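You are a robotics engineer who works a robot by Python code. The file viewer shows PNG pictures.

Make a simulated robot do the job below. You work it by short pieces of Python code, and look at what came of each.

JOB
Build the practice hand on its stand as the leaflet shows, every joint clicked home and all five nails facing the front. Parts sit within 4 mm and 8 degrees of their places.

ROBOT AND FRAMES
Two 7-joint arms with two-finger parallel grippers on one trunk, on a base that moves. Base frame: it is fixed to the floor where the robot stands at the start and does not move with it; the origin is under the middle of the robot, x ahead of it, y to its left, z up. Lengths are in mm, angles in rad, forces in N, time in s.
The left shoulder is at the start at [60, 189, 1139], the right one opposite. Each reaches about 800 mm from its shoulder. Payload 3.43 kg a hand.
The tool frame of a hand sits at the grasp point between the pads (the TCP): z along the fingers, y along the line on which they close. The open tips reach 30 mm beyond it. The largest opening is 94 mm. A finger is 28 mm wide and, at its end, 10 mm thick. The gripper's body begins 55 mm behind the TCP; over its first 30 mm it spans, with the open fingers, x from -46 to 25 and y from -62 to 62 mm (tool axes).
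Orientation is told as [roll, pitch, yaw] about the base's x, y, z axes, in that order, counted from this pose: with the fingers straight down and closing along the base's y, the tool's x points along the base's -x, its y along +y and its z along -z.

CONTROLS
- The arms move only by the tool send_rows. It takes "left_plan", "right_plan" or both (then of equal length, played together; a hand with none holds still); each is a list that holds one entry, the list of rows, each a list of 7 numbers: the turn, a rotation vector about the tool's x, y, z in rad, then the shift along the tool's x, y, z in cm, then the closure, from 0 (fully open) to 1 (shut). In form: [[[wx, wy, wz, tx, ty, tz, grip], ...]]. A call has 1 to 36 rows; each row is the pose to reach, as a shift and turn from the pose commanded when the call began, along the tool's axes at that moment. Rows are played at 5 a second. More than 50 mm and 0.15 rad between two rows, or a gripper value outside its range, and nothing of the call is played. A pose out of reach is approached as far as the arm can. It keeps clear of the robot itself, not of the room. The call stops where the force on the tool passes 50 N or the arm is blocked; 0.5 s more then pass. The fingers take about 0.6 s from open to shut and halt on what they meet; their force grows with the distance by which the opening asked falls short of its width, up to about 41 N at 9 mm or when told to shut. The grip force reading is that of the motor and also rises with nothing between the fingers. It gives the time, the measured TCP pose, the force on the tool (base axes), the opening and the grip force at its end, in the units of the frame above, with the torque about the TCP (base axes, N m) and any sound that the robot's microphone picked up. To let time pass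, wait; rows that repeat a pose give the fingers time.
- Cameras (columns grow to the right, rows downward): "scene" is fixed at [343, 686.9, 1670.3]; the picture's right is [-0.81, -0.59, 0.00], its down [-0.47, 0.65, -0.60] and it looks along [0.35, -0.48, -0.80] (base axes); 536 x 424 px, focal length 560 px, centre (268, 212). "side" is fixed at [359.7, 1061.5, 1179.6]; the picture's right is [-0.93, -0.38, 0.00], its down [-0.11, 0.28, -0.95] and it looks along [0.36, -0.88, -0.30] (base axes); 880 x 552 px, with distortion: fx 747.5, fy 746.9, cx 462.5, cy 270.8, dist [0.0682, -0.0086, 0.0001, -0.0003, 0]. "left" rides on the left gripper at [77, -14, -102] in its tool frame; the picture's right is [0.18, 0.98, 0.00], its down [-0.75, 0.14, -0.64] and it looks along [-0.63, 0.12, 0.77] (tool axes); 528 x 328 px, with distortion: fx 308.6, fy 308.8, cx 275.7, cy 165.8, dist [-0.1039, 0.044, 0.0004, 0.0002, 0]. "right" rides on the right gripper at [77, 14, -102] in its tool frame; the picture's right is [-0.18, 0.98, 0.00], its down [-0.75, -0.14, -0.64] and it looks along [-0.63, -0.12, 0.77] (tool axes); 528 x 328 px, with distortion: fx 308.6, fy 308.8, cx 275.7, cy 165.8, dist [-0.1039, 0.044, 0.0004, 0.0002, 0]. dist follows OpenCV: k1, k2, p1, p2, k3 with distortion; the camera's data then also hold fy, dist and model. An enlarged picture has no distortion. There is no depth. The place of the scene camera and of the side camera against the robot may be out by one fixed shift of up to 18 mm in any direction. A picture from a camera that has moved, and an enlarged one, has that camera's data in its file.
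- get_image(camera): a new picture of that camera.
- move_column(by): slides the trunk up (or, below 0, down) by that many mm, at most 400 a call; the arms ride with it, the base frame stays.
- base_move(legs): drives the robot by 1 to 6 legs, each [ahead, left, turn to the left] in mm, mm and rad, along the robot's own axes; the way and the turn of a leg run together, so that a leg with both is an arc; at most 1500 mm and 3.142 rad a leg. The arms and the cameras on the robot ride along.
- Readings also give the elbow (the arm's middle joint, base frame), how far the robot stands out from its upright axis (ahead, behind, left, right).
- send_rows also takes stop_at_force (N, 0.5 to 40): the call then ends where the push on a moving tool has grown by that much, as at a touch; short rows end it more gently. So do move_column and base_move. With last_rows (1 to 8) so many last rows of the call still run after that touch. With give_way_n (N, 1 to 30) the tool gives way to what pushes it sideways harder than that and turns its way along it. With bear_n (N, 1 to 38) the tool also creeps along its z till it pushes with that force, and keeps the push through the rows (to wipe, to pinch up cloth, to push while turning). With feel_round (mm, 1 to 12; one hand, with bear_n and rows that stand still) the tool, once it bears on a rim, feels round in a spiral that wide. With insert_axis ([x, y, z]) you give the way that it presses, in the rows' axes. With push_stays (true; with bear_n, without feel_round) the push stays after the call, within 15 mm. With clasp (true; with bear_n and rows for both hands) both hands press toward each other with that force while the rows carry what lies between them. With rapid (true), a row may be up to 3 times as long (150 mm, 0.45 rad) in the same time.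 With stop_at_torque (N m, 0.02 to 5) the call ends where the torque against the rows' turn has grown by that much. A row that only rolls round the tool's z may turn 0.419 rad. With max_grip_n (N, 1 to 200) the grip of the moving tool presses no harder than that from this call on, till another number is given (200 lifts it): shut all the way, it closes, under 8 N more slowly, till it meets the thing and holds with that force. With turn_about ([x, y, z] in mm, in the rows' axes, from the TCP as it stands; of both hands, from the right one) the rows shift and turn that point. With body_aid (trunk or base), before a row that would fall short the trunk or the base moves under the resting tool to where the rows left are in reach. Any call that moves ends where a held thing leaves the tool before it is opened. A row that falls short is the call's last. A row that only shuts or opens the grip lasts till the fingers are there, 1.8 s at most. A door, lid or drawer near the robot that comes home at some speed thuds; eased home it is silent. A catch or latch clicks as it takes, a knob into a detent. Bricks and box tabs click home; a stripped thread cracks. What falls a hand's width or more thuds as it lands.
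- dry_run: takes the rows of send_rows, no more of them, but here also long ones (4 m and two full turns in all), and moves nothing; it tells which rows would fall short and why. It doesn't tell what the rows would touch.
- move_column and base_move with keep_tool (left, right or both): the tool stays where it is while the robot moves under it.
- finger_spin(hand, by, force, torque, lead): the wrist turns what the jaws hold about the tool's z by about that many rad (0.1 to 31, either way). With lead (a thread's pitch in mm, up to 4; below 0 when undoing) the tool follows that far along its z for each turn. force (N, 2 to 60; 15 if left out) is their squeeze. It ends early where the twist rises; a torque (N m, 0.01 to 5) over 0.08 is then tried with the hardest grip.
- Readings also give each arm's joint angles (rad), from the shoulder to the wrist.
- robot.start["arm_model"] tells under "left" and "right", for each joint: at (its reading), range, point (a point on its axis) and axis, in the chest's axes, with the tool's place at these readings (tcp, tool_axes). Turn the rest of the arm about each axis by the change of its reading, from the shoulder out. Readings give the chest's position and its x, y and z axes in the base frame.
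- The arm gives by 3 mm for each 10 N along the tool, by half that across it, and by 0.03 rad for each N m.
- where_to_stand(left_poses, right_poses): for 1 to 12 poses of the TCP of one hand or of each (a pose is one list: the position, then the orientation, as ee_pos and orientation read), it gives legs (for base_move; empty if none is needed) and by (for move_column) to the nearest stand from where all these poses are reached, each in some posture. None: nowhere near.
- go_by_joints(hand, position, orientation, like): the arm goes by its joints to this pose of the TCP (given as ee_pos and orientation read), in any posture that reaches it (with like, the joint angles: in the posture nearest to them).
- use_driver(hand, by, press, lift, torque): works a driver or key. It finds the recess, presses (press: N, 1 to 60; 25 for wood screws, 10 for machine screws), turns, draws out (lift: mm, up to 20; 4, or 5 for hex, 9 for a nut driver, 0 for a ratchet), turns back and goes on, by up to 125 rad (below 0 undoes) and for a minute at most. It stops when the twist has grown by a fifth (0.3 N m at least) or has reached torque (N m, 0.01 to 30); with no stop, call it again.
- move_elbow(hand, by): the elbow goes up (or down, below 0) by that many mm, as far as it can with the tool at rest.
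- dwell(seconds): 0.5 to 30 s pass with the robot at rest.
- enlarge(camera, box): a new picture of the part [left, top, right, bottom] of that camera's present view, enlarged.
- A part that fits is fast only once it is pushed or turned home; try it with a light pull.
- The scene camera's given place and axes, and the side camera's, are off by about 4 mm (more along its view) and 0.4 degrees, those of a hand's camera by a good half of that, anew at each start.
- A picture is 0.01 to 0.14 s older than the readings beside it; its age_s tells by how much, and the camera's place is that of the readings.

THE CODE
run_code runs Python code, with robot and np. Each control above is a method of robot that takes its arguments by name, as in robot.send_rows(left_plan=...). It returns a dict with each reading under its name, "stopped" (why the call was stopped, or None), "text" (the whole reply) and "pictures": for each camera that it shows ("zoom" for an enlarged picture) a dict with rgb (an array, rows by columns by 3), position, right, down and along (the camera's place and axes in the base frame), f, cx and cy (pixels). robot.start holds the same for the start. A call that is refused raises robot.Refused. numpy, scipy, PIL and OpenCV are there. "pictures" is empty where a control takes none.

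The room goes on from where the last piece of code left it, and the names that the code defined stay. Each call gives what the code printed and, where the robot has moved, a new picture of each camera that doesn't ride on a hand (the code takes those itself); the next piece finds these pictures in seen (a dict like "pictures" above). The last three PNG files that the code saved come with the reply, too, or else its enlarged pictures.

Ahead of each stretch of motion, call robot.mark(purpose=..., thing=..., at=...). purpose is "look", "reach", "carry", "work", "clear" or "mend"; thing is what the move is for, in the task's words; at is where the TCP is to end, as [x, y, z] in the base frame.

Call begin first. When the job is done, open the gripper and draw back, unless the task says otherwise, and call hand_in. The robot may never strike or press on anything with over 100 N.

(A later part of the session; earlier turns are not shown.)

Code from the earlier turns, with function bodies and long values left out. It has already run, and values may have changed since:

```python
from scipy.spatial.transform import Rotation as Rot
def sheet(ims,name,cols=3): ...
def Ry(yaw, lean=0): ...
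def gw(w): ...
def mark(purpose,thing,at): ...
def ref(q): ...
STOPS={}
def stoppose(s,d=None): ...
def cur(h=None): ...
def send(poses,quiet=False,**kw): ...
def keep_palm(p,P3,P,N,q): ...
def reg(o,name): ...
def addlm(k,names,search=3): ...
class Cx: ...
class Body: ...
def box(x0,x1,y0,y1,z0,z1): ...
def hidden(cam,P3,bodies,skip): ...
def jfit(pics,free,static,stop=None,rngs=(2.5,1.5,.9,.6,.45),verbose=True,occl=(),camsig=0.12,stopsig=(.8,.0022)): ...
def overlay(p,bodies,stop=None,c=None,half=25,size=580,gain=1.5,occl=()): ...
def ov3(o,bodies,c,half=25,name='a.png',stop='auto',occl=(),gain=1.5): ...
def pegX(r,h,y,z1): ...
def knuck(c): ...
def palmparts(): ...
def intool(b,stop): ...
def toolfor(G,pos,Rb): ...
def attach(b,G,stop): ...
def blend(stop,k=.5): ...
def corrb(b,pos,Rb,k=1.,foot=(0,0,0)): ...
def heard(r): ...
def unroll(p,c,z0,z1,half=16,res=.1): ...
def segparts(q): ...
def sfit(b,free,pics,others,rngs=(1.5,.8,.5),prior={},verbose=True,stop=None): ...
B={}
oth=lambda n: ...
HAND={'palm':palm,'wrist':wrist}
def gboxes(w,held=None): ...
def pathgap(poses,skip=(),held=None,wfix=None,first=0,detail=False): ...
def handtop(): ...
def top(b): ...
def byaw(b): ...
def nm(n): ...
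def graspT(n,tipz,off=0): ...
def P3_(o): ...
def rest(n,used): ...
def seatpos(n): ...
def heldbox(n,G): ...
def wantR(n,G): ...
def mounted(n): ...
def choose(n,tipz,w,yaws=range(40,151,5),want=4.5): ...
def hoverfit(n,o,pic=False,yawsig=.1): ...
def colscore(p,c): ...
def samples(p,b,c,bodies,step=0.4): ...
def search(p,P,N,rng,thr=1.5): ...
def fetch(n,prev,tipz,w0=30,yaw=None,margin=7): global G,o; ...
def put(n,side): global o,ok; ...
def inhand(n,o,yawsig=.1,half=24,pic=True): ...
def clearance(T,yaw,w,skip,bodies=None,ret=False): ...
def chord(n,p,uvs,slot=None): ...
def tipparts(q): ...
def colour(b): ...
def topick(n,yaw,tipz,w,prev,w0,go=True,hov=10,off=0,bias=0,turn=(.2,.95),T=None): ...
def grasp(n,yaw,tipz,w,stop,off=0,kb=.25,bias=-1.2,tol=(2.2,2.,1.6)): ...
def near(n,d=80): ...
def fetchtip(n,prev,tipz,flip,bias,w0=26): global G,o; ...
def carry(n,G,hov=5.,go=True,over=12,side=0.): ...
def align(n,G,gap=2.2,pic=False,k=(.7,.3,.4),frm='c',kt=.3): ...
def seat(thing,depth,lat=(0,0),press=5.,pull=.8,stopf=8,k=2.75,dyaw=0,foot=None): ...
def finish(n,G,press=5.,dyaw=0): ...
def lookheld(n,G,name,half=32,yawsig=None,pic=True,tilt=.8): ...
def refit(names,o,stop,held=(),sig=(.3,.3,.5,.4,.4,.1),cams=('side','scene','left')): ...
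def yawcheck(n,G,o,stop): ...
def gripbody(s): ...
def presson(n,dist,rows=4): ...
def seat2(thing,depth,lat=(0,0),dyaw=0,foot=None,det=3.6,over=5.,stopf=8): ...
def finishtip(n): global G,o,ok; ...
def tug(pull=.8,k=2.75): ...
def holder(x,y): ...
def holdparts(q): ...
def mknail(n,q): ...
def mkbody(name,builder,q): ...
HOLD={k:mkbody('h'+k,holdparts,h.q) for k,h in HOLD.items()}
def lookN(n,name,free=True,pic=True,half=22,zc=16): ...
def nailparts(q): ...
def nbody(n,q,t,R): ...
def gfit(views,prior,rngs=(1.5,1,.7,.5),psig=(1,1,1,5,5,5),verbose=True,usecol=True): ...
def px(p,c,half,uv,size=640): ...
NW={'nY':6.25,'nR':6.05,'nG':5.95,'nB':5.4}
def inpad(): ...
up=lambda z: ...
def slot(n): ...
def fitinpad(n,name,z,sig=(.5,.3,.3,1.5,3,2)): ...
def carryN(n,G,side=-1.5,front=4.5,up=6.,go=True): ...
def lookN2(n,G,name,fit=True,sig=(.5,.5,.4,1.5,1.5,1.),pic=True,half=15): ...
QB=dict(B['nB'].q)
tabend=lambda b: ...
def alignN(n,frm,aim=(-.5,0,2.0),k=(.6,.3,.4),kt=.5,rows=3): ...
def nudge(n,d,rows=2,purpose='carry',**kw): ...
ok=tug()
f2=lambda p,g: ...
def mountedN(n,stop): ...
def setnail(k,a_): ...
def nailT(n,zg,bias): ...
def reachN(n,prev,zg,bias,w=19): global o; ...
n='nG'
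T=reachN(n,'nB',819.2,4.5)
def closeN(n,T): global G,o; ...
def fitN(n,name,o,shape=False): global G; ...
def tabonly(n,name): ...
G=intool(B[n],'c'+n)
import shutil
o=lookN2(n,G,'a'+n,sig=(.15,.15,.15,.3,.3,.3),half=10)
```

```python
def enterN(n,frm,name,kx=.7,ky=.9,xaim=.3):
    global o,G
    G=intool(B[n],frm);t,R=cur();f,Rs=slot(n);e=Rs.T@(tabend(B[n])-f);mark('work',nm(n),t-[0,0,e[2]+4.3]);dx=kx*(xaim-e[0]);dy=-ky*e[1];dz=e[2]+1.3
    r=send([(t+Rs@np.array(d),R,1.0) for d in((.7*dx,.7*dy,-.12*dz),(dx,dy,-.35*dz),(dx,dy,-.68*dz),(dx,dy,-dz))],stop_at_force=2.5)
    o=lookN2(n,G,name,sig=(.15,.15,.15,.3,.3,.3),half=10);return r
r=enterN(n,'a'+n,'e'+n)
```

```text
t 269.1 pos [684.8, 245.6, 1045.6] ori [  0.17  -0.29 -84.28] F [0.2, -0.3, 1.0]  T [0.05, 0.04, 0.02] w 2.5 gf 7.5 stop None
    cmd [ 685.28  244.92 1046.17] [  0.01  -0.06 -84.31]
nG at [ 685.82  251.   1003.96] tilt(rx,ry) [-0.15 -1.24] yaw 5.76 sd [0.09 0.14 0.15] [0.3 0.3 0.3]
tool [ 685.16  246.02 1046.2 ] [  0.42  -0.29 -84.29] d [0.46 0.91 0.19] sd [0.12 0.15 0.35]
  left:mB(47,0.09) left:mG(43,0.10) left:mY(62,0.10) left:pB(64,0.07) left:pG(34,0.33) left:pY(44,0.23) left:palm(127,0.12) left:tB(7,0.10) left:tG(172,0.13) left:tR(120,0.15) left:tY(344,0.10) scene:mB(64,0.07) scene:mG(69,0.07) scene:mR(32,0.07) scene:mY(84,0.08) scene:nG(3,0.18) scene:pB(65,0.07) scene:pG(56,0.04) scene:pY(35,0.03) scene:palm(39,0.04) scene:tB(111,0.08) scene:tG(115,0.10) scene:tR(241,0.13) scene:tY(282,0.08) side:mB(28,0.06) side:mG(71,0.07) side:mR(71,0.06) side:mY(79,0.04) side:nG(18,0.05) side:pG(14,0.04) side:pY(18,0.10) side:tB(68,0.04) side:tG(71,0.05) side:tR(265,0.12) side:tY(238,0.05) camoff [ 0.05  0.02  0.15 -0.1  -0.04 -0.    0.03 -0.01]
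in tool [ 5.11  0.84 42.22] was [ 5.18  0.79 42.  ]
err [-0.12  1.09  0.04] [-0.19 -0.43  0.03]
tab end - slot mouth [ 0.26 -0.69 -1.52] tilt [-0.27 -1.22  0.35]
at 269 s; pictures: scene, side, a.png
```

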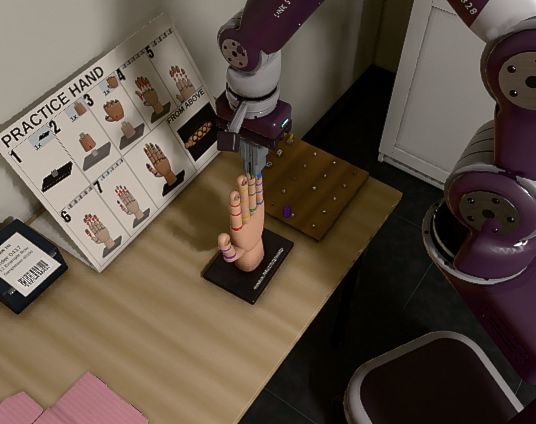

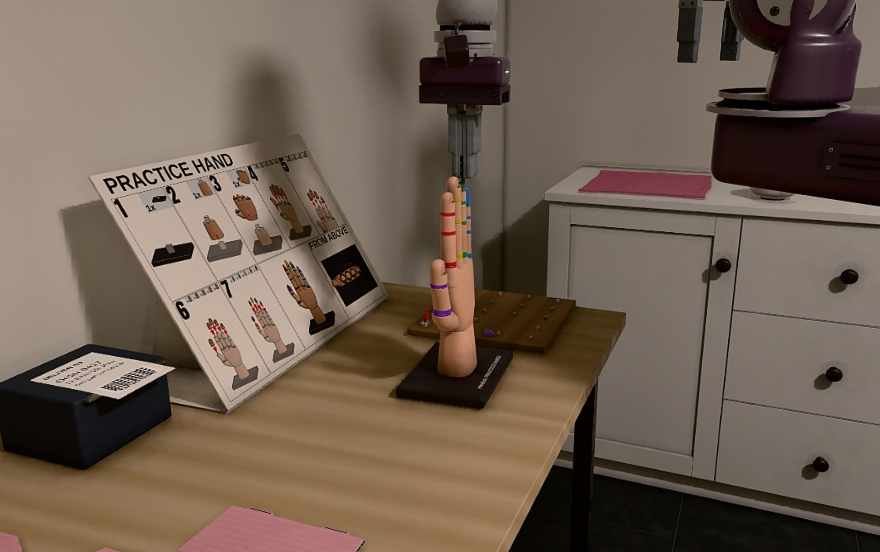

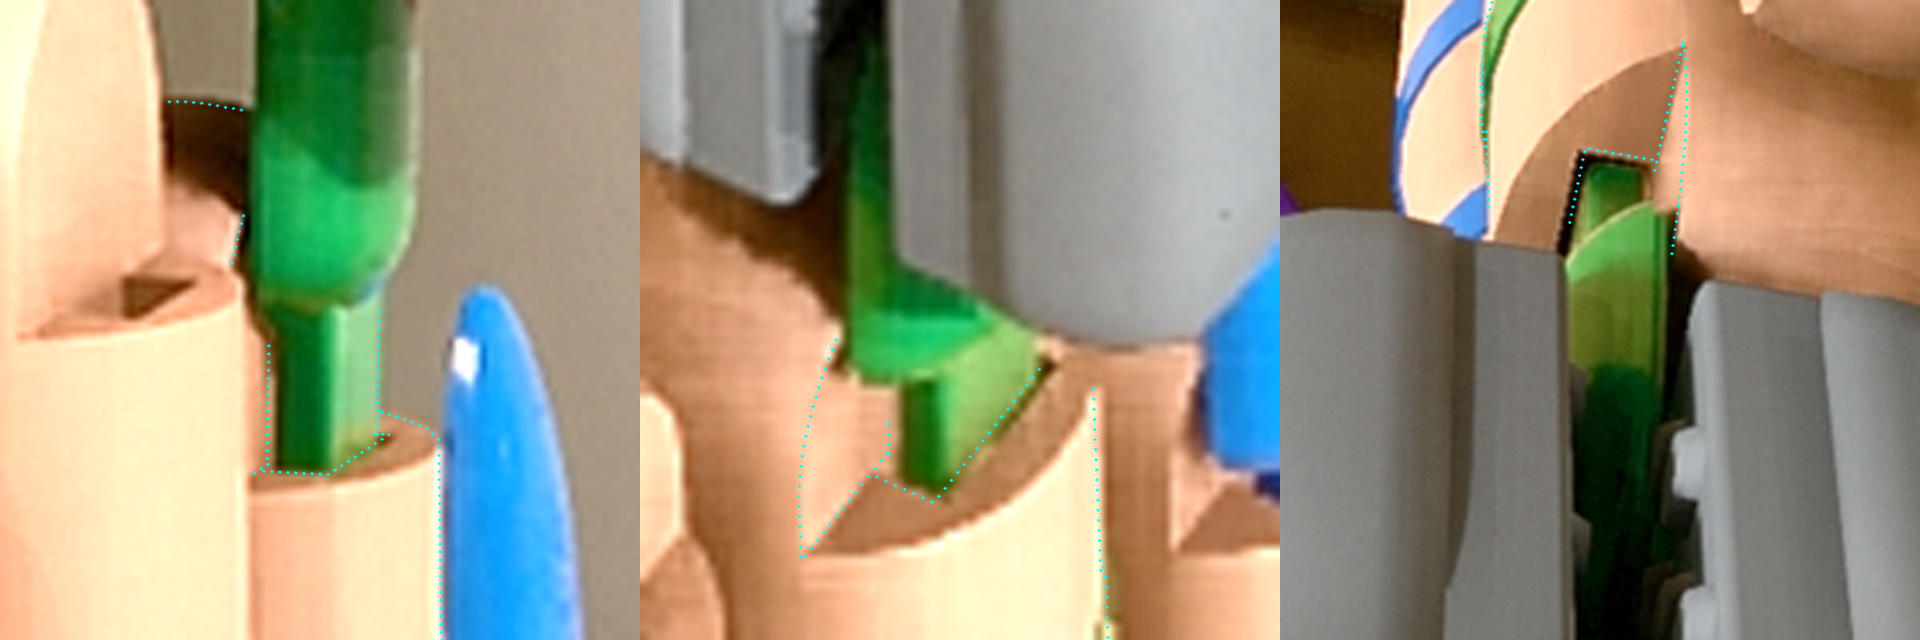

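```python
def homeN(n,frm,over=3.4):
    global o,G,ok
    t,R=cur();f,Rs=slot(n);e=Rs.T@(tabend(B[n])-f);d=4.3+e[2];mark('work',nm(n),t-[0,0,d]);lat=Rs@[0,-.4*e[1],0];ok=False
    r=send([(t+lat-[0,0,u],R,1.0) for u in np.linspace(0,d+over,6)[1:]],stop_at_force=12)
    if heard(r): ok=tug()
    o=lookN2(n,G,'i'+n,fit=False,half=13)
homeN(n,'e'+n)
```

```text
t 270.3 pos [683.9, 246.1, 1041.5] ori [  0.17  -0.23 -84.28] F [-0.7, 0.5, 6.6]  T [0.08, 0.04, 0.03] w 2.5 gf 7.7 stop None
    ['heard: snap']
    cmd [ 685.25  245.19 1039.99] [  0.01  -0.06 -84.31]
t 271.0 pos [685.3, 245.3, 1042.8] ori [ -0.06  -0.29 -84.28] F [-1.4, 0.3, -1.4]  T [-0.01, 0.08, 0.02] w 2.5 gf 7.9 stop None
    cmd [ 685.25  245.19 1044.59] [  0.01  -0.06 -84.31]
t 271.5 pos [684.8, 246.7, 1047.1] ori [  0.17  -0.29 -84.28] F [-0.3, -0.2, -0.3]  T [-0.02, 0.0, -0.01] w 2.5 gf 7.6 stop None
    ['heard: pop']
    cmd [ 685.25  245.19 1045.78] [  0.01  -0.06 -84.31]
pull -0.3 unclear
err [0.38 1.36 0.34] [-0.23 -0.38  0.02]
tab end - slot mouth [ 0.69 -0.15 -1.39] tilt [-0.3  -1.24  0.33]
at 272 s; pictures: scene, side, a.png
```

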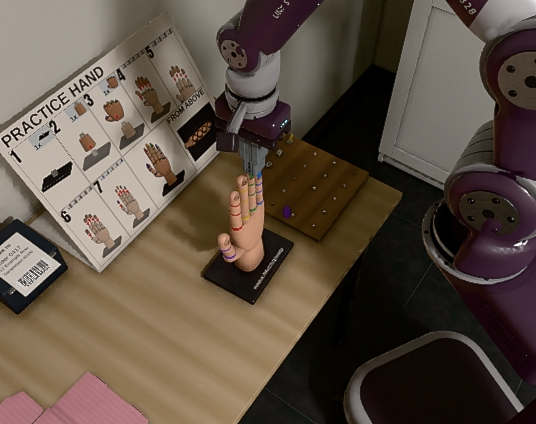

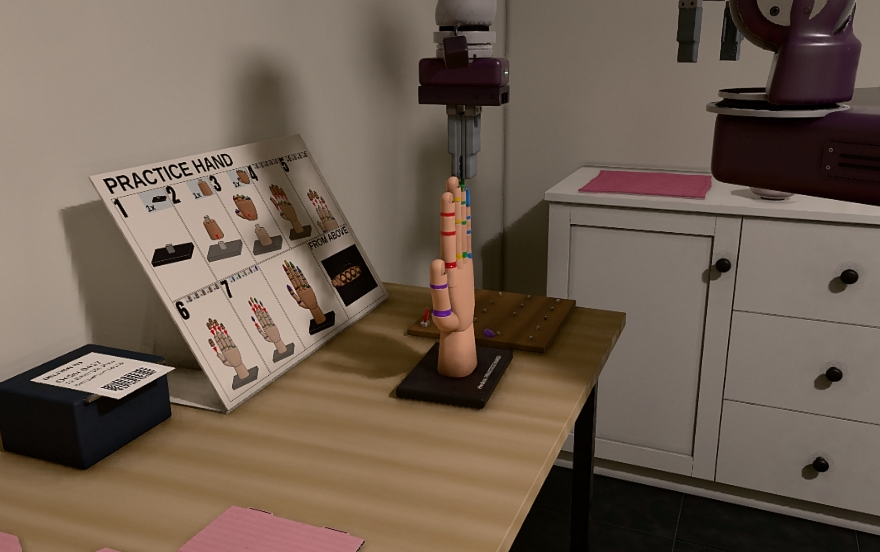

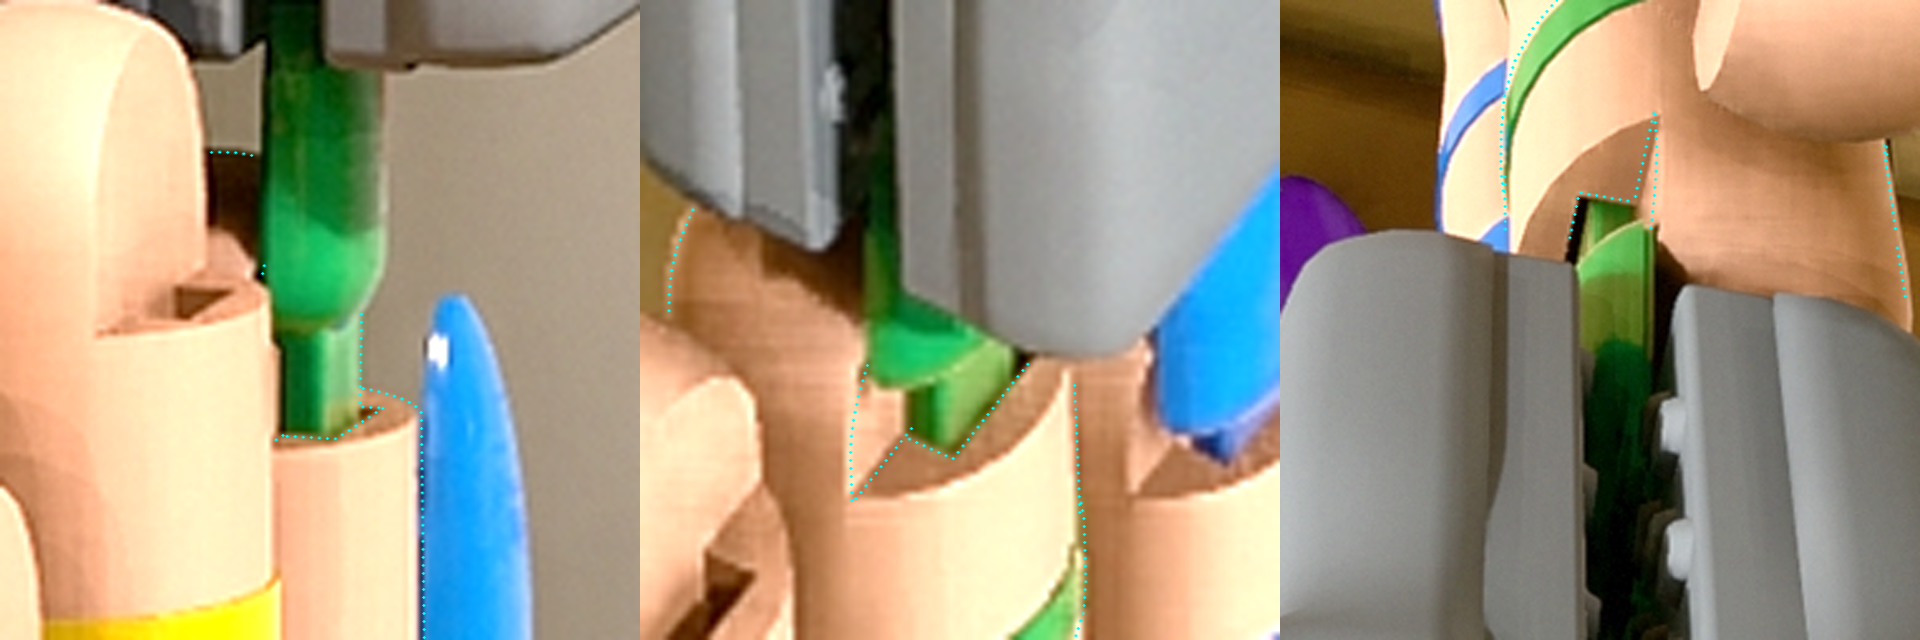

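```python
o=lookN2(n,G,'i2'+n,sig=(.15,.15,.15,.3,.3,.3),half=10)
```

```text
nG at [ 686.18  251.55 1004.05] tilt(rx,ry) [-0.18 -1.26] yaw 5.74 sd [0.1  0.14 0.15] [0.3 0.3 0.3]
tool [ 685.48  246.6  1046.41] [  0.43  -0.31 -84.29] d [ 0.06  0.43 -0.48] sd [0.12 0.16 0.36]
  left:mB(44,0.07) left:mG(39,0.08) left:mY(66,0.13) left:pB(58,0.11) left:pG(37,0.44) left:pY(46,0.21) left:palm(127,0.10) left:tB(4,0.07) left:tG(156,0.19) left:tR(124,0.19) left:tY(342,0.10) scene:mB(64,0.07) scene:mG(70,0.09) scene:mR(31,0.03) scene:mY(87,0.09) scene:pB(62,0.09) scene:pG(54,0.06) scene:pY(35,0.03) scene:palm(40,0.06) scene:tB(111,0.04) scene:tG(113,0.20) scene:tR(249,0.14) scene:tY(277,0.09) side:mB(28,0.03) side:mG(72,0.12) side:mR(71,0.05) side:mY(79,0.03) side:nG(9,0.01) side:pG(14,0.05) side:pY(18,0.03) side:tB(68,0.04) side:tG(68,0.13) side:tR(277,0.12) side:tY(240,0.04) camoff [-0.07  0.05  0.01 -0.05 -0.04  0.    0.04 -0.  ]
in tool [ 5.09  0.87 42.34] was [ 5.18  0.79 42.  ]
err [0.23 1.41 0.63] [-0.2  -0.45  0.03]
tab end - slot mouth [ 0.67 -0.17 -1.43] tilt [-0.3  -1.24  0.33]
at 272 s; pictures: a.png
```

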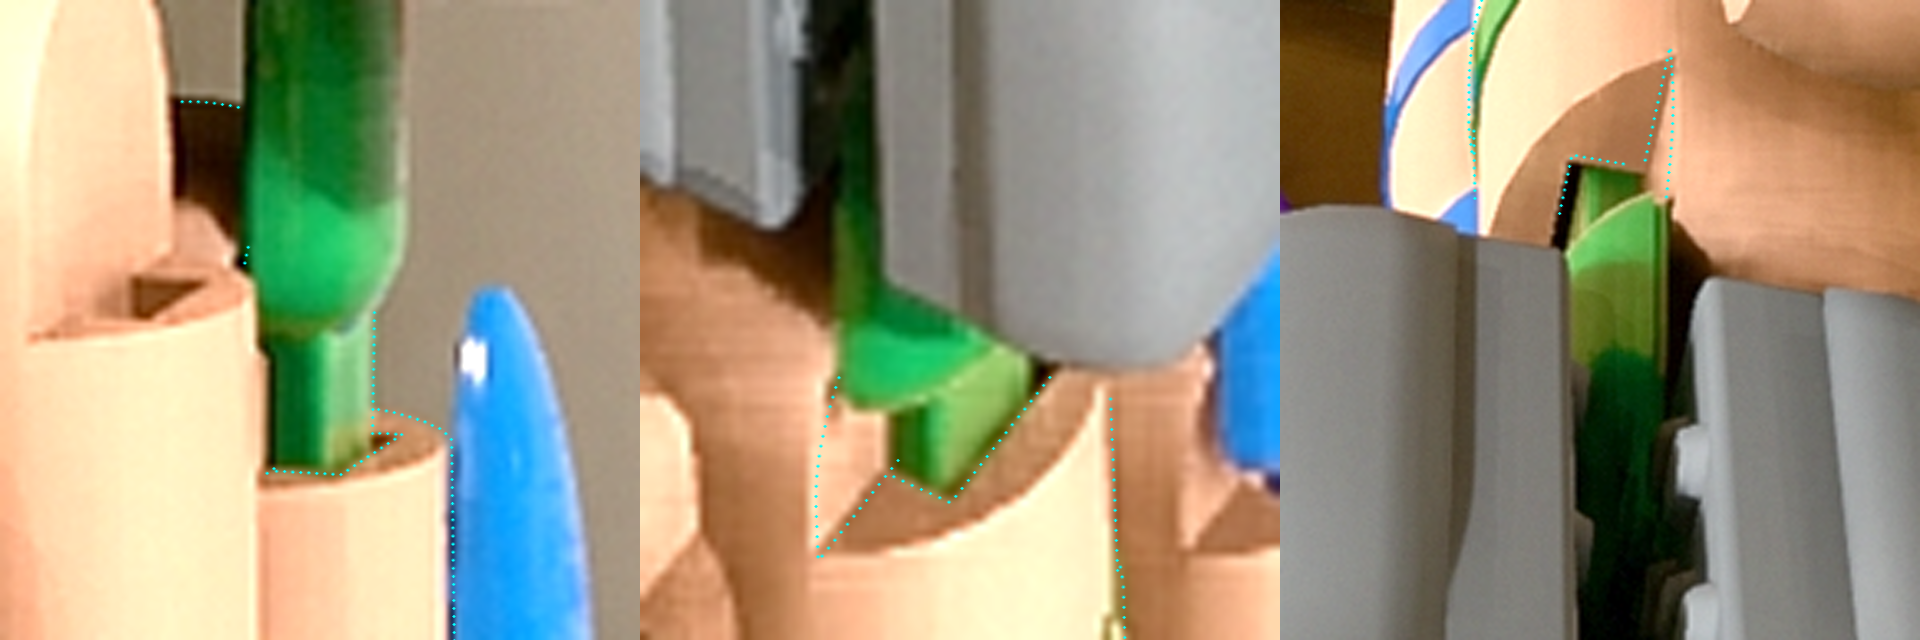

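```python
G=intool(B[n],'a'+n) if False else (np.array([5.18,.79,41.85]),G[1])
nudge(n,(-.25,0,4.3),rows=3,purpose='mend');o=lookN2(n,G,'a2'+n,sig=(.15,.15,.15,.3,.3,.3),half=10)
```

```text
t 272.3 pos [684.9, 247.4, 1048.9] ori [  0.17  -0.29 -84.28] F [1.1, 0.2, -0.1]  T [0.03, 0.0, 0.03] w 2.5 gf 7.5 stop None
    cmd [ 685.    245.17 1050.08] [  0.01  -0.06 -84.31]
nG at [ 684.84  252.14 1007.75] tilt(rx,ry) [-0.09 -1.23] yaw 5.76 sd [0.07 0.11 0.1 ] [0.3  0.29 0.3 ]
tool [ 684.26  246.99 1049.77] [  0.4   -0.28 -84.32] d [0.12 0.21 0.57] sd [0.13 0.15 0.34]
  left:mB(52,0.07) left:mG(45,0.08) left:mY(64,0.11) left:nG(20,0.19) left:pB(62,0.09) left:pG(40,0.41) left:pY(47,0.20) left:palm(132,0.13) left:tB(10,0.07) left:tG(165,0.12) left:tR(127,0.16) left:tY(342,0.11) scene:mB(64,0.08) scene:mG(69,0.07) scene:mR(32,0.06) scene:mY(84,0.08) scene:nG(23,0.08) scene:pB(62,0.08) scene:pG(54,0.06) scene:pY(35,0.02) scene:palm(41,0.04) scene:tB(111,0.06) scene:tG(129,0.12) scene:tR(234,0.14) scene:tY(276,0.09) side:mB(28,0.04) side:mG(72,0.08) side:mR(71,0.07) side:mY(79,0.03) side:nG(36,0.11) side:pG(14,0.05) side:pY(18,0.09) side:tB(68,0.05) side:tG(88,0.08) side:tR(276,0.13) side:tY(241,0.05) camoff [ 0.02  0.05  0.09 -0.01 -0.03  0.01  0.03 -0.03]
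in tool [ 5.28  0.8  42.  ] was [ 5.18  0.79 41.85]
err [-0.74  1.82 -0.31] [-0.19 -0.41 -0.  ]
tab end - slot mouth [-0.61  0.56  2.26] tilt [-0.2  -1.21  0.34]
at 272 s; pictures: scene, side, a.png
```

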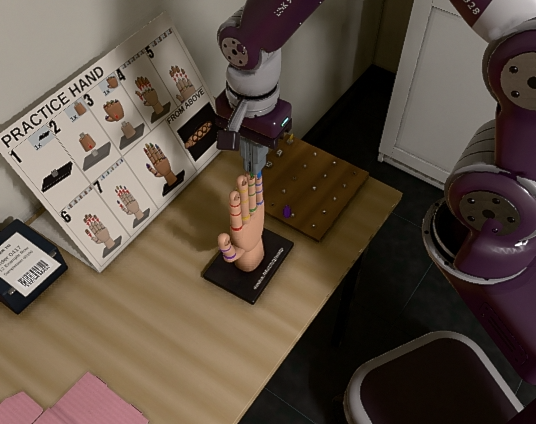

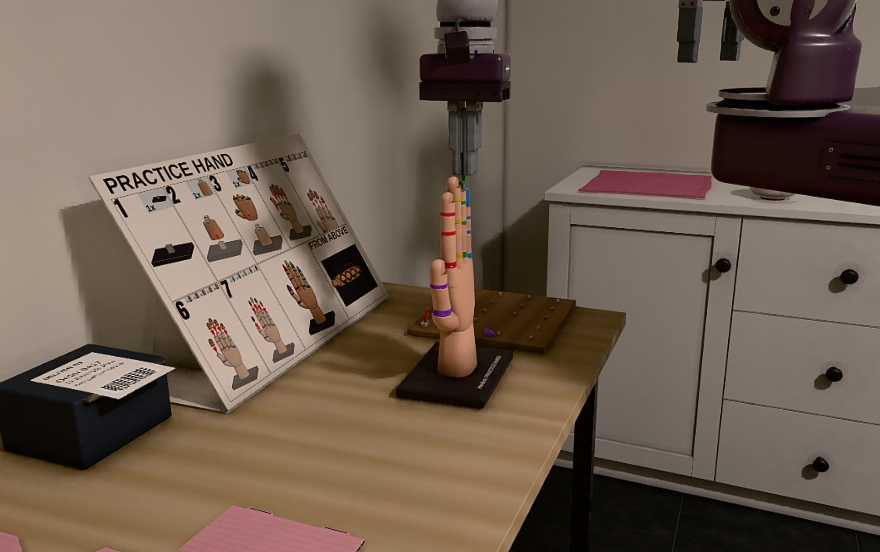

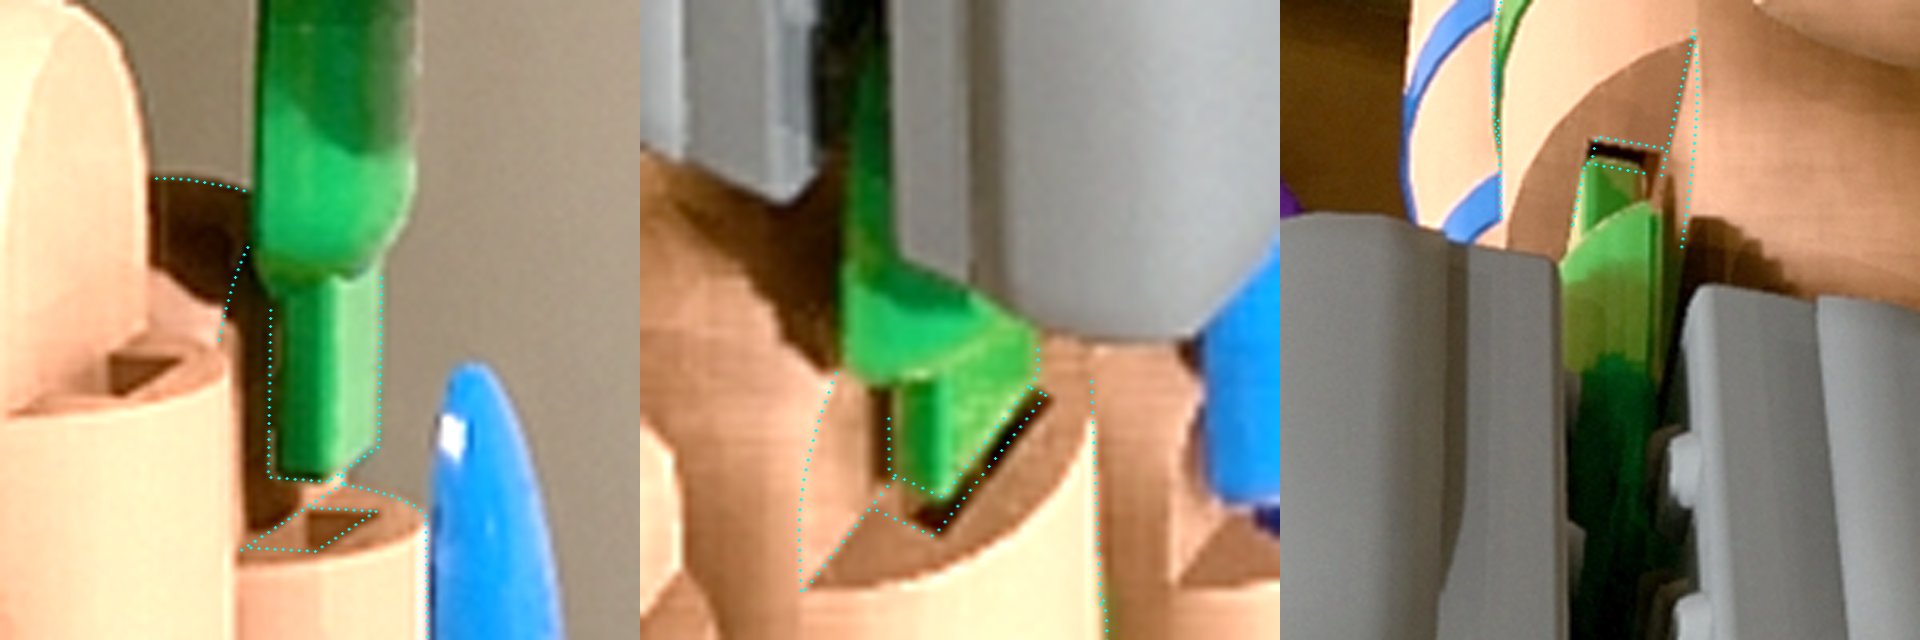

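```python
r=enterN(n,'a2'+n,'e2'+n,kx=.6,ky=.55)
if r['stopped'] is None and r['left_wrist_force'][2]<2:
    t,R=cur();mark('work',nm(n),t-[0,0,3]);r=send([(t-[0,0,u],R,1.0) for u in np.linspace(0,7.2,6)[1:]],stop_at_force=12)
    o=lookN2(n,G,'i3'+n,fit=False,half=10)
```

```text
t 273.5 pos [684.7, 247.0, 1046.6] ori [  0.17  -0.29 -84.28] F [0.3, -0.9, -0.3]  T [0.01, 0.0, -0.03] w 2.5 gf 7.8 stop None
    cmd [ 685.58  244.92 1046.51] [  0.01  -0.06 -84.31]
nG at [ 685.78  251.57 1004.66] tilt(rx,ry) [-0.12 -1.24] yaw 5.72 sd [0.09 0.14 0.15] [0.3 0.3 0.3]
tool [ 685.03  246.38 1046.81] [  0.43  -0.29 -84.33] d [0.1  0.48 0.42] sd [0.13 0.16 0.35]
  left:mB(47,0.08) left:mG(42,0.07) left:mY(60,0.09) left:pB(62,0.07) left:pG(40,0.46) left:pY(44,0.22) left:palm(129,0.11) left:tB(6,0.07) left:tG(153,0.11) left:tR(126,0.16) left:tY(334,0.09) scene:mB(64,0.08) scene:mG(69,0.06) scene:mR(32,0.06) scene:mY(84,0.07) scene:nG(5,0.09) scene:pB(61,0.08) scene:pG(54,0.06) scene:pY(35,0.02) scene:palm(42,0.04) scene:tB(111,0.06) scene:tG(117,0.12) scene:tR(234,0.14) scene:tY(275,0.09) side:mB(28,0.04) side:mG(72,0.07) side:mR(71,0.06) side:mY(79,0.03) side:nG(22,0.06) side:pG(14,0.04) side:pY(18,0.09) side:tB(67,0.05) side:tG(68,0.08) side:tR(274,0.13) side:tY(239,0.05) camoff [ 0.02  0.05  0.09 -0.03 -0.03  0.02  0.03 -0.04]
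in tool [ 5.3   0.94 42.13] was [ 5.28  0.8  42.  ]
err [-0.55  1.47  0.29] [-0.19 -0.44 -0.01]
tab end - slot mouth [ 0.27 -0.11 -0.82] tilt [-0.24 -1.22  0.31]
t 274.9 pos [683.6, 245.1, 1042.7] ori [  0.34  -0.17 -84.34] F [-1.1, 0.0, 6.9]  T [0.04, 0.05, 0.01] w 2.5 gf 7.3 stop None
    ['heard: snap']
    cmd [ 685.58  244.92 1039.31] [  0.01  -0.06 -84.31]
err [-0.97  1.17  3.29] [-0.1  -0.47 -0.03]
tab end - slot mouth [-0.29 -0.31 -4.89] tilt [-0.12 -1.28  0.31]
at 275 s; pictures: scene, side, a.png
```

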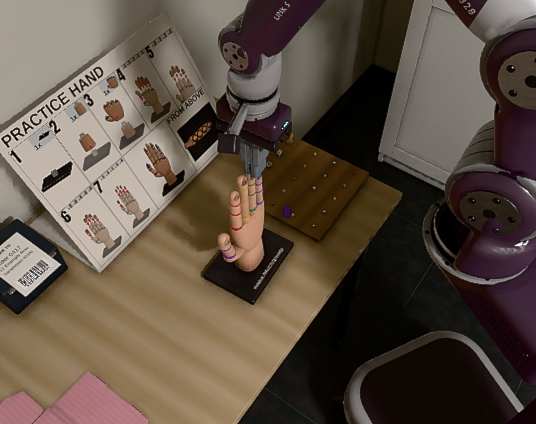

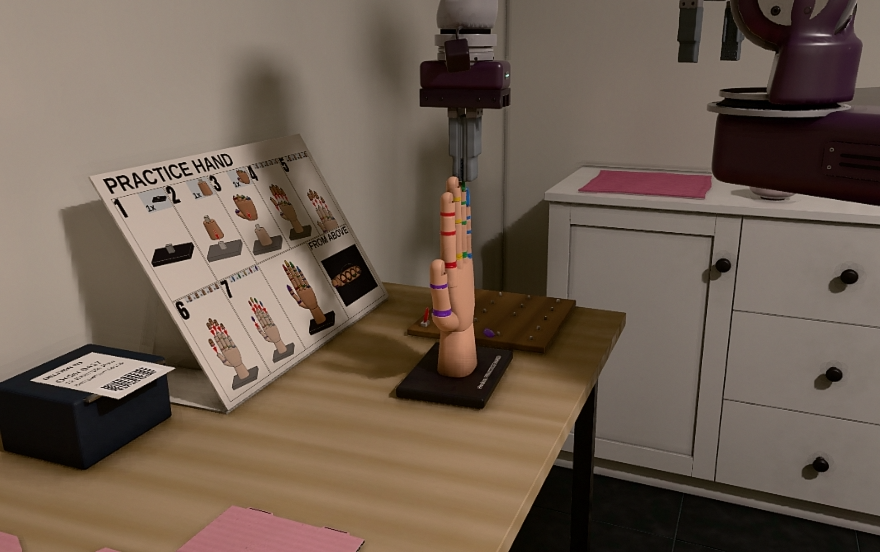

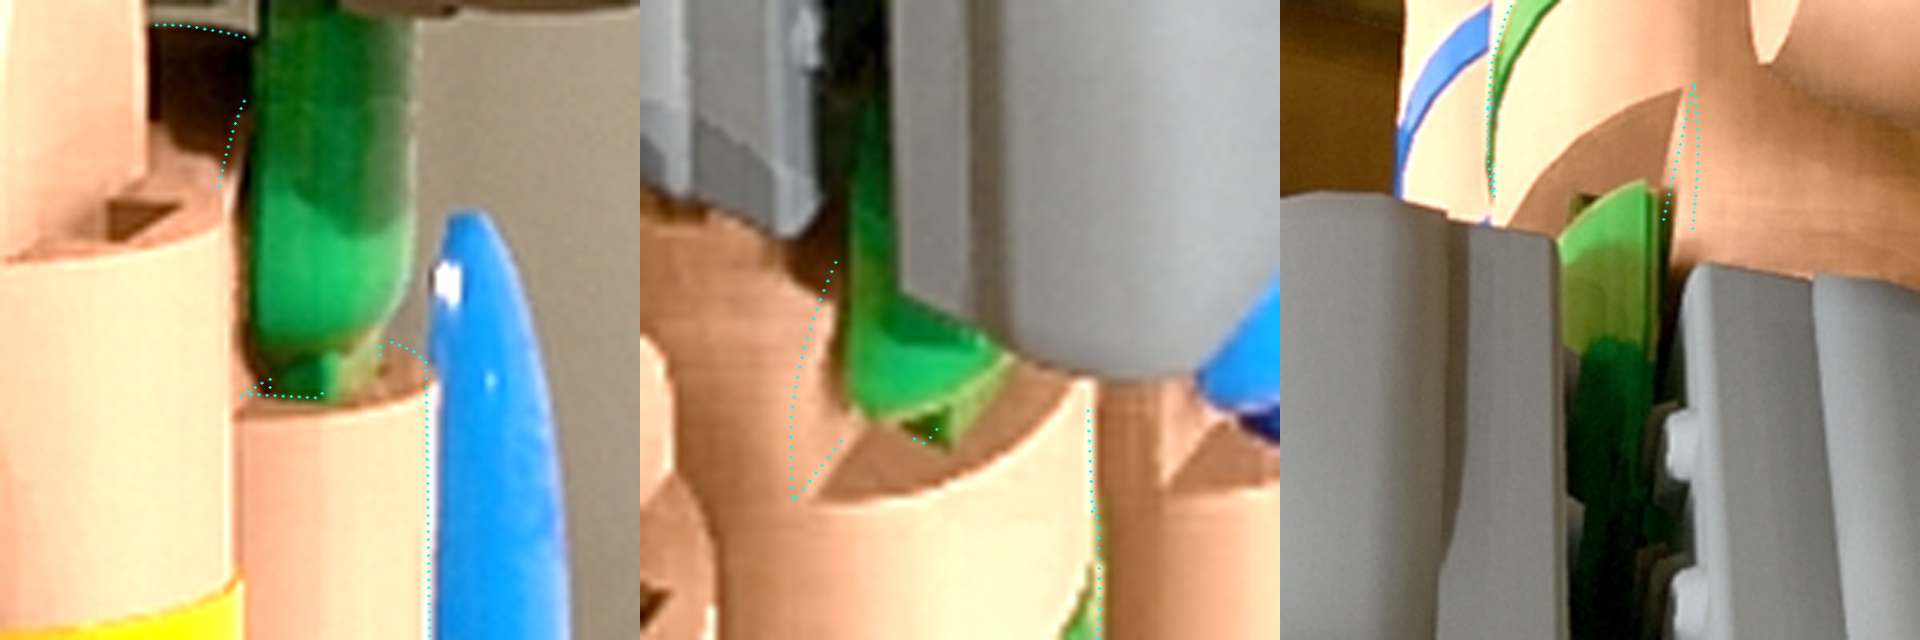

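```python
def meanF(r): return r.get('left_mean force',r['left_wrist_force'])
def tugN(n,z):
    t,R=cur();mark('work',nm(n),[t[0],t[1],z]);up=z-t[2];r=send([(t+[0,0,d],R,1.0) for d in(up*.55,up*.9,up,up,up)])
    return r
r=tugN(n,1044.5);print(meanF(r));o=lookN2(n,G,'j'+n,fit=False,half=10)
```

```text
t 276.0 pos [685.0, 246.5, 1045.0] ori [  0.23  -0.29 -84.34] F [0.1, 0.5, 0.7] [0.19, -0.02, -0.17] T [0.02, 0.01, 0.0] w 2.5 gf 7.6 stop None
    ['heard: pop']
    cmd [ 685.58  244.92 1044.5 ] [  0.01  -0.06 -84.31]
[0.19, -0.02, -0.17]
err [-0.27  1.66  0.33] [-0.2  -0.37 -0.05]
tab end - slot mouth [ 0.36  0.04 -2.67] tilt [-0.22 -1.17  0.29]
at 276 s; pictures: scene, side, a.png
```

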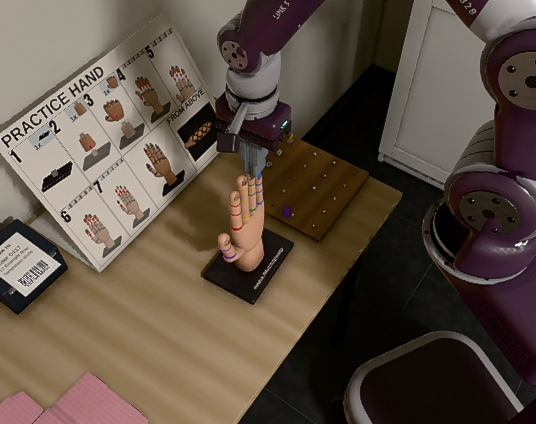

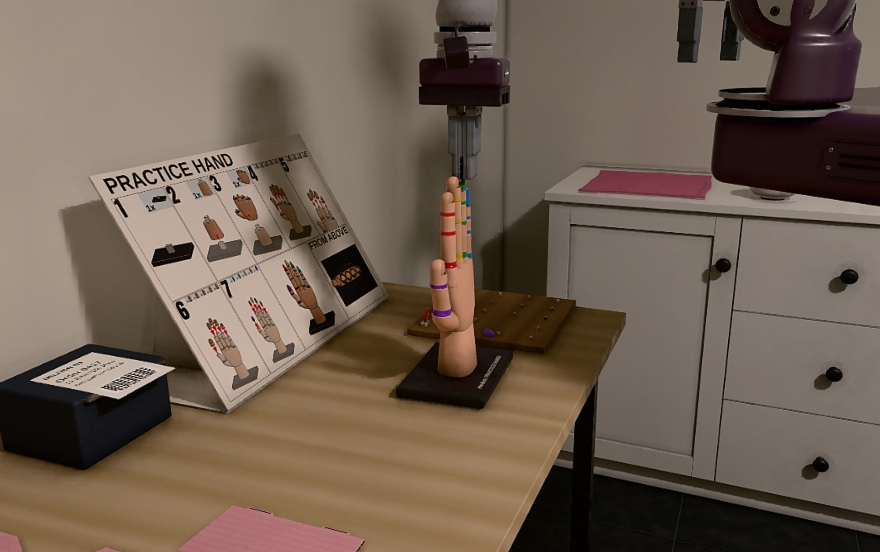

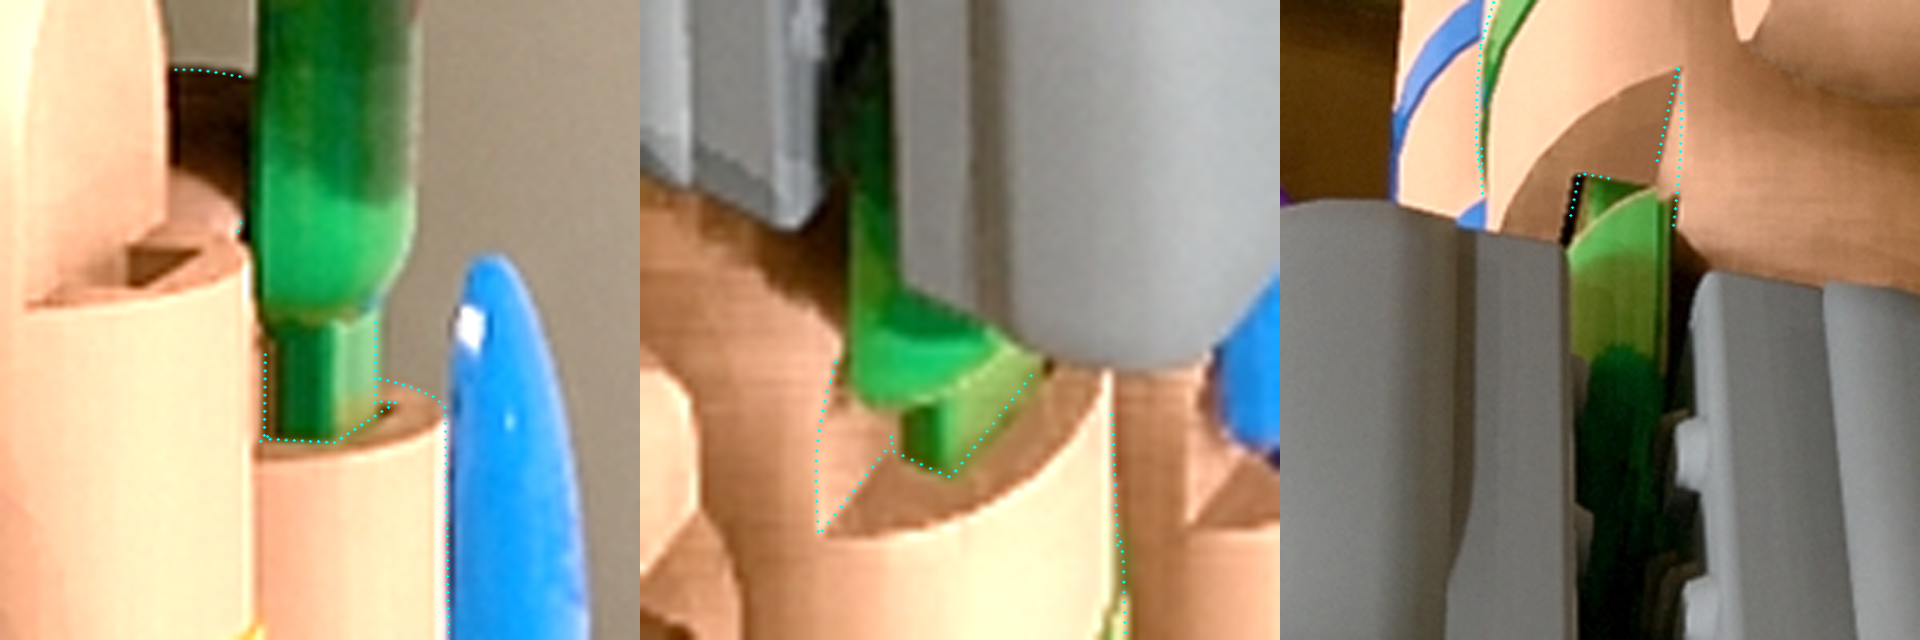

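```python
nudge(n,(0,0,4.2),rows=3,purpose='mend');o=lookN2(n,G,'a3'+n,sig=(.15,.15,.15,.3,.3,.3),half=10,pic=False)
r=enterN(n,'a3'+n,'e3'+n,kx=.5,ky=.5)
if r['stopped'] is None and r['left_wrist_force'][2]<2:
    t,R=cur();mark('work',nm(n),[t[0],t[1],1042.3]);r=send([(t-[0,0,u],R,1.0) for u in np.linspace(0,t[2]-1038.6,6)[1:]]+[(t-[0,0,t[2]-1038.6],R,1.0)]*2,stop_at_force=14)
    o=lookN2(n,G,'i4'+n,fit=False,half=10)
```

```text
t 276.9 pos [685.7, 247.6, 1048.0] ori [  0.06  -0.23 -84.22] F [-0.9, 0.1, -0.1]  T [0.05, 0.0, 0.02] w 2.5 gf 7.9 stop None
    cmd [ 685.58  244.92 1048.7 ] [  0.01  -0.06 -84.31]
nG at [ 686.2   251.81 1005.71] tilt(rx,ry) [-0.09 -1.06] yaw 5.81 sd [0.07 0.11 0.12] [0.3  0.29 0.3 ]
tool [ 685.71  246.58 1047.93] [  0.32  -0.28 -84.25] d [ 0.03 -0.05  0.71] sd [0.12 0.15 0.35]
  left:mB(47,0.06) left:mG(39,0.11) left:mY(67,0.12) left:nG(20,0.12) left:pB(62,0.09) left:pG(35,0.29) left:pY(46,0.16) left:palm(125,0.09) left:tB(8,0.10) left:tG(160,0.19) left:tR(119,0.14) left:tY(340,0.11) scene:mB(64,0.07) scene:mG(70,0.10) scene:mR(32,0.07) scene:mY(85,0.11) scene:nG(18,0.04) scene:pB(64,0.12) scene:pG(53,0.03) scene:pY(35,0.03) scene:palm(40,0.07) scene:tB(110,0.05) scene:tG(119,0.20) scene:tR(263,0.15) scene:tY(280,0.09) side:mB(28,0.02) side:mG(71,0.13) side:mR(71,0.05) side:mY(79,0.04) side:nG(21,0.03) side:pG(14,0.04) side:pY(18,0.06) side:tB(66,0.06) side:tG(67,0.12) side:tR(277,0.11) side:tY(238,0.05) camoff [-0.13  0.04 -0.03 -0.06 -0.04  0.04  0.04 -0.06]
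in tool [ 5.35  0.78 42.2 ] was [ 5.28  0.8  42.  ]
err [ 0.13  1.67 -0.77] [-0.19 -0.34  0.06]
tab end - slot mouth [0.69 0.09 0.23] tilt [-0.19 -1.04  0.4 ]
t 278.1 pos [684.3, 245.7, 1048.1] ori [  0.17  -0.23 -84.22] F [-0.7, 0.3, -0.7]  T [0.0, 0.03, 0.01] w 2.5 gf 7.6 stop None
    cmd [ 685.39  244.85 1047.17] [  0.01  -0.06 -84.31]
nG at [ 685.56  251.75 1005.28] tilt(rx,ry) [-0.04 -1.06] yaw 5.74 sd [0.07 0.1  0.13] [0.3  0.29 0.3 ]
tool [ 684.97  246.38 1047.67] [  0.4   -0.27 -84.3 ] d [0.09 0.64 0.4 ] sd [0.12 0.15 0.33]
  left:mB(50,0.06) left:mG(43,0.07) left:mY(62,0.10) left:nG(22,0.09) left:pB(67,0.10) left:pG(35,0.39) left:pY(42,0.18) left:palm(128,0.12) left:tB(9,0.07) left:tG(170,0.12) left:tR(124,0.15) left:tY(343,0.10) scene:mB(64,0.07) scene:mG(69,0.06) scene:mR(32,0.06) scene:mY(84,0.08) scene:nG(23,0.06) scene:pB(61,0.09) scene:pG(53,0.06) scene:pY(35,0.03) scene:palm(42,0.05) scene:tB(111,0.05) scene:tG(120,0.12) scene:tR(238,0.15) scene:tY(271,0.09) side:mB(28,0.04) side:mG(72,0.08) side:mR(71,0.06) side:mY(79,0.04) side:nG(24,0.10) side:pG(14,0.06) side:pY(18,0.10) side:tB(68,0.06) side:tG(70,0.08) side:tR(279,0.12) side:tY(237,0.05) camoff [ 0.02  0.05  0.09 -0.03 -0.03  0.    0.03 -0.01]
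in tool [ 5.48  0.83 42.37] was [ 5.35  0.78 42.2 ]
err [-0.41  1.53  0.5 ] [-0.17 -0.41  0.02]
tab end - slot mouth [ 0.06  0.1  -0.2 ] tilt [-0.14 -1.05  0.32]
t 279.6 pos [683.8, 247.0, 1042.0] ori [  0.29  -0.23 -84.28] F [-1.3, -0.1, 8.0] [-0.24, 0.13, 8.84] T [0.07, 0.02, 0.03] w 2.2 gf 8.4 stop None
    ['heard: snap']
    cmd [ 685.39  244.85 1038.6 ] [  0.01  -0.06 -84.31]
err [-0.95  1.31  3.6 ] [-0.16 -0.48 -0.01]
tab end - slot mouth [-0.48 -0.2  -5.5 ] tilt [-0.18 -1.18  0.33]
at 280 s; pictures: scene, side, a.png
```

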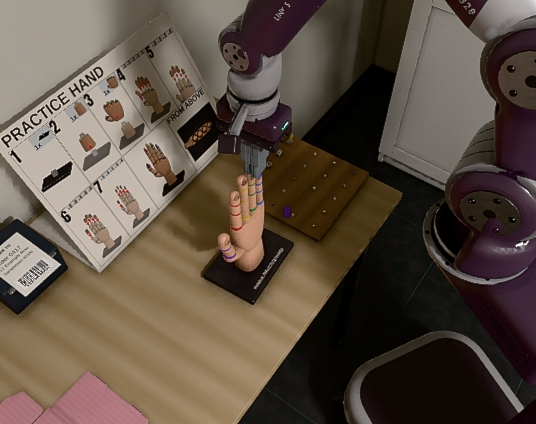

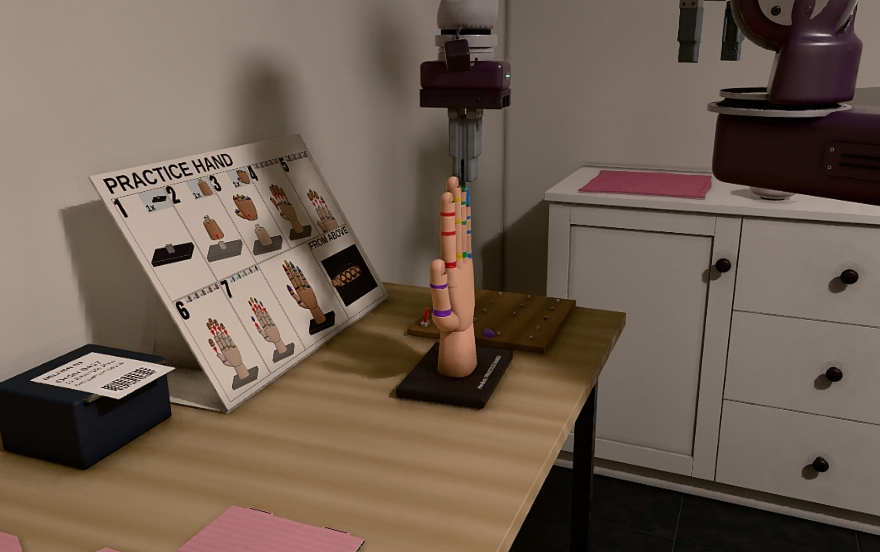

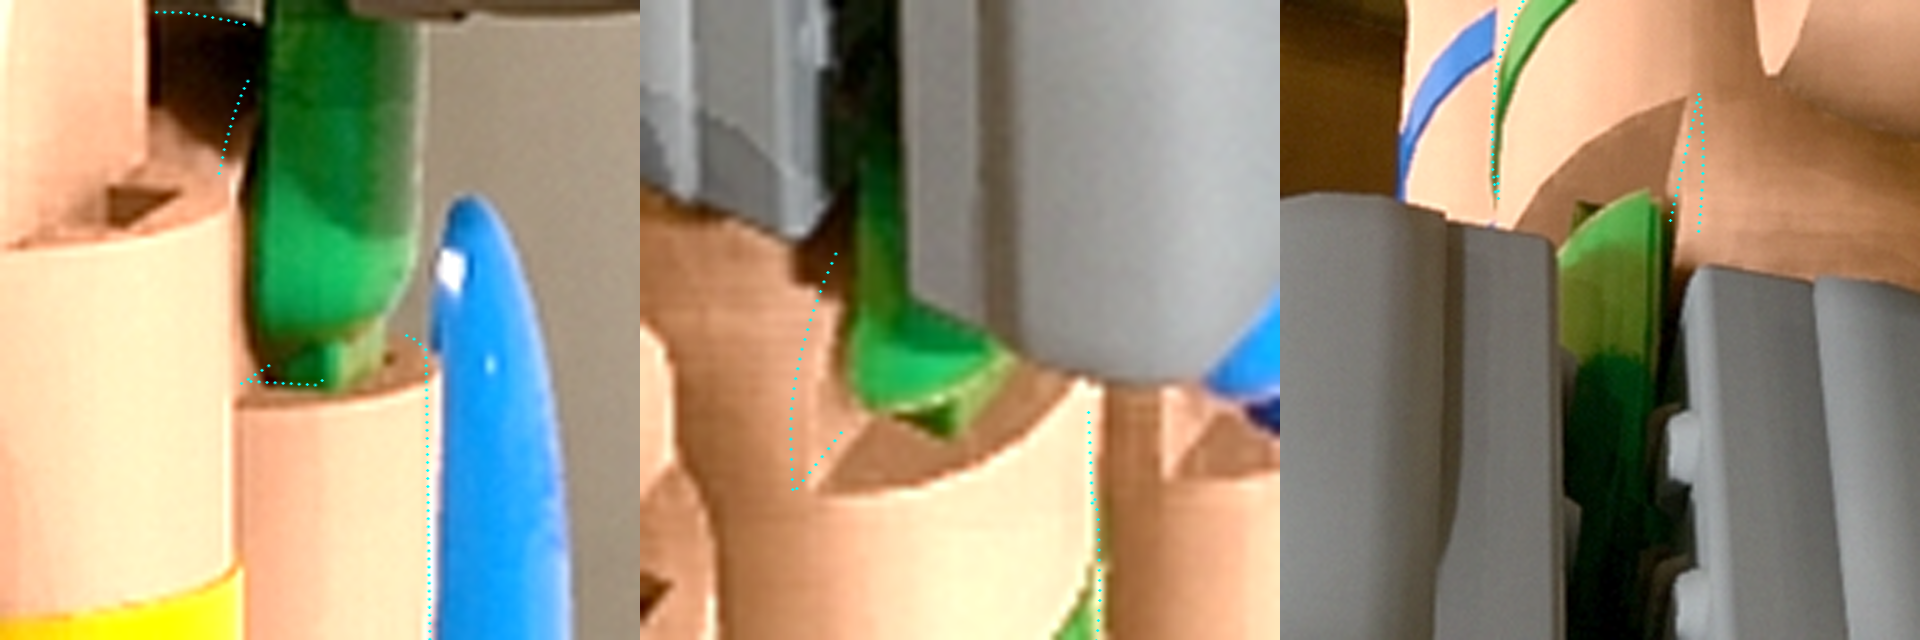

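```python
r=tugN(n,1043.3);print(meanF(r));o=lookN2(n,G,'j2'+n,fit=False,half=10)
```

```text
t 280.7 pos [685.8, 245.9, 1041.8] ori [  0.17  -0.29 -84.34] F [-0.3, 0.5, -2.2] [-0.63, 0.83, -2.15] T [-0.01, 0.07, 0.04] w 2.2 gf 7.9 stop None
    cmd [ 685.39  244.85 1043.3 ] [  0.01  -0.06 -84.31]
[-0.63, 0.83, -2.15]
err [-0.22  1.05 -1.48] [-0.21 -0.3  -0.01]
tab end - slot mouth [ 0.06 -0.55 -5.89] tilt [-0.21 -1.    0.32]
at 281 s; pictures: scene, side, a.png
```

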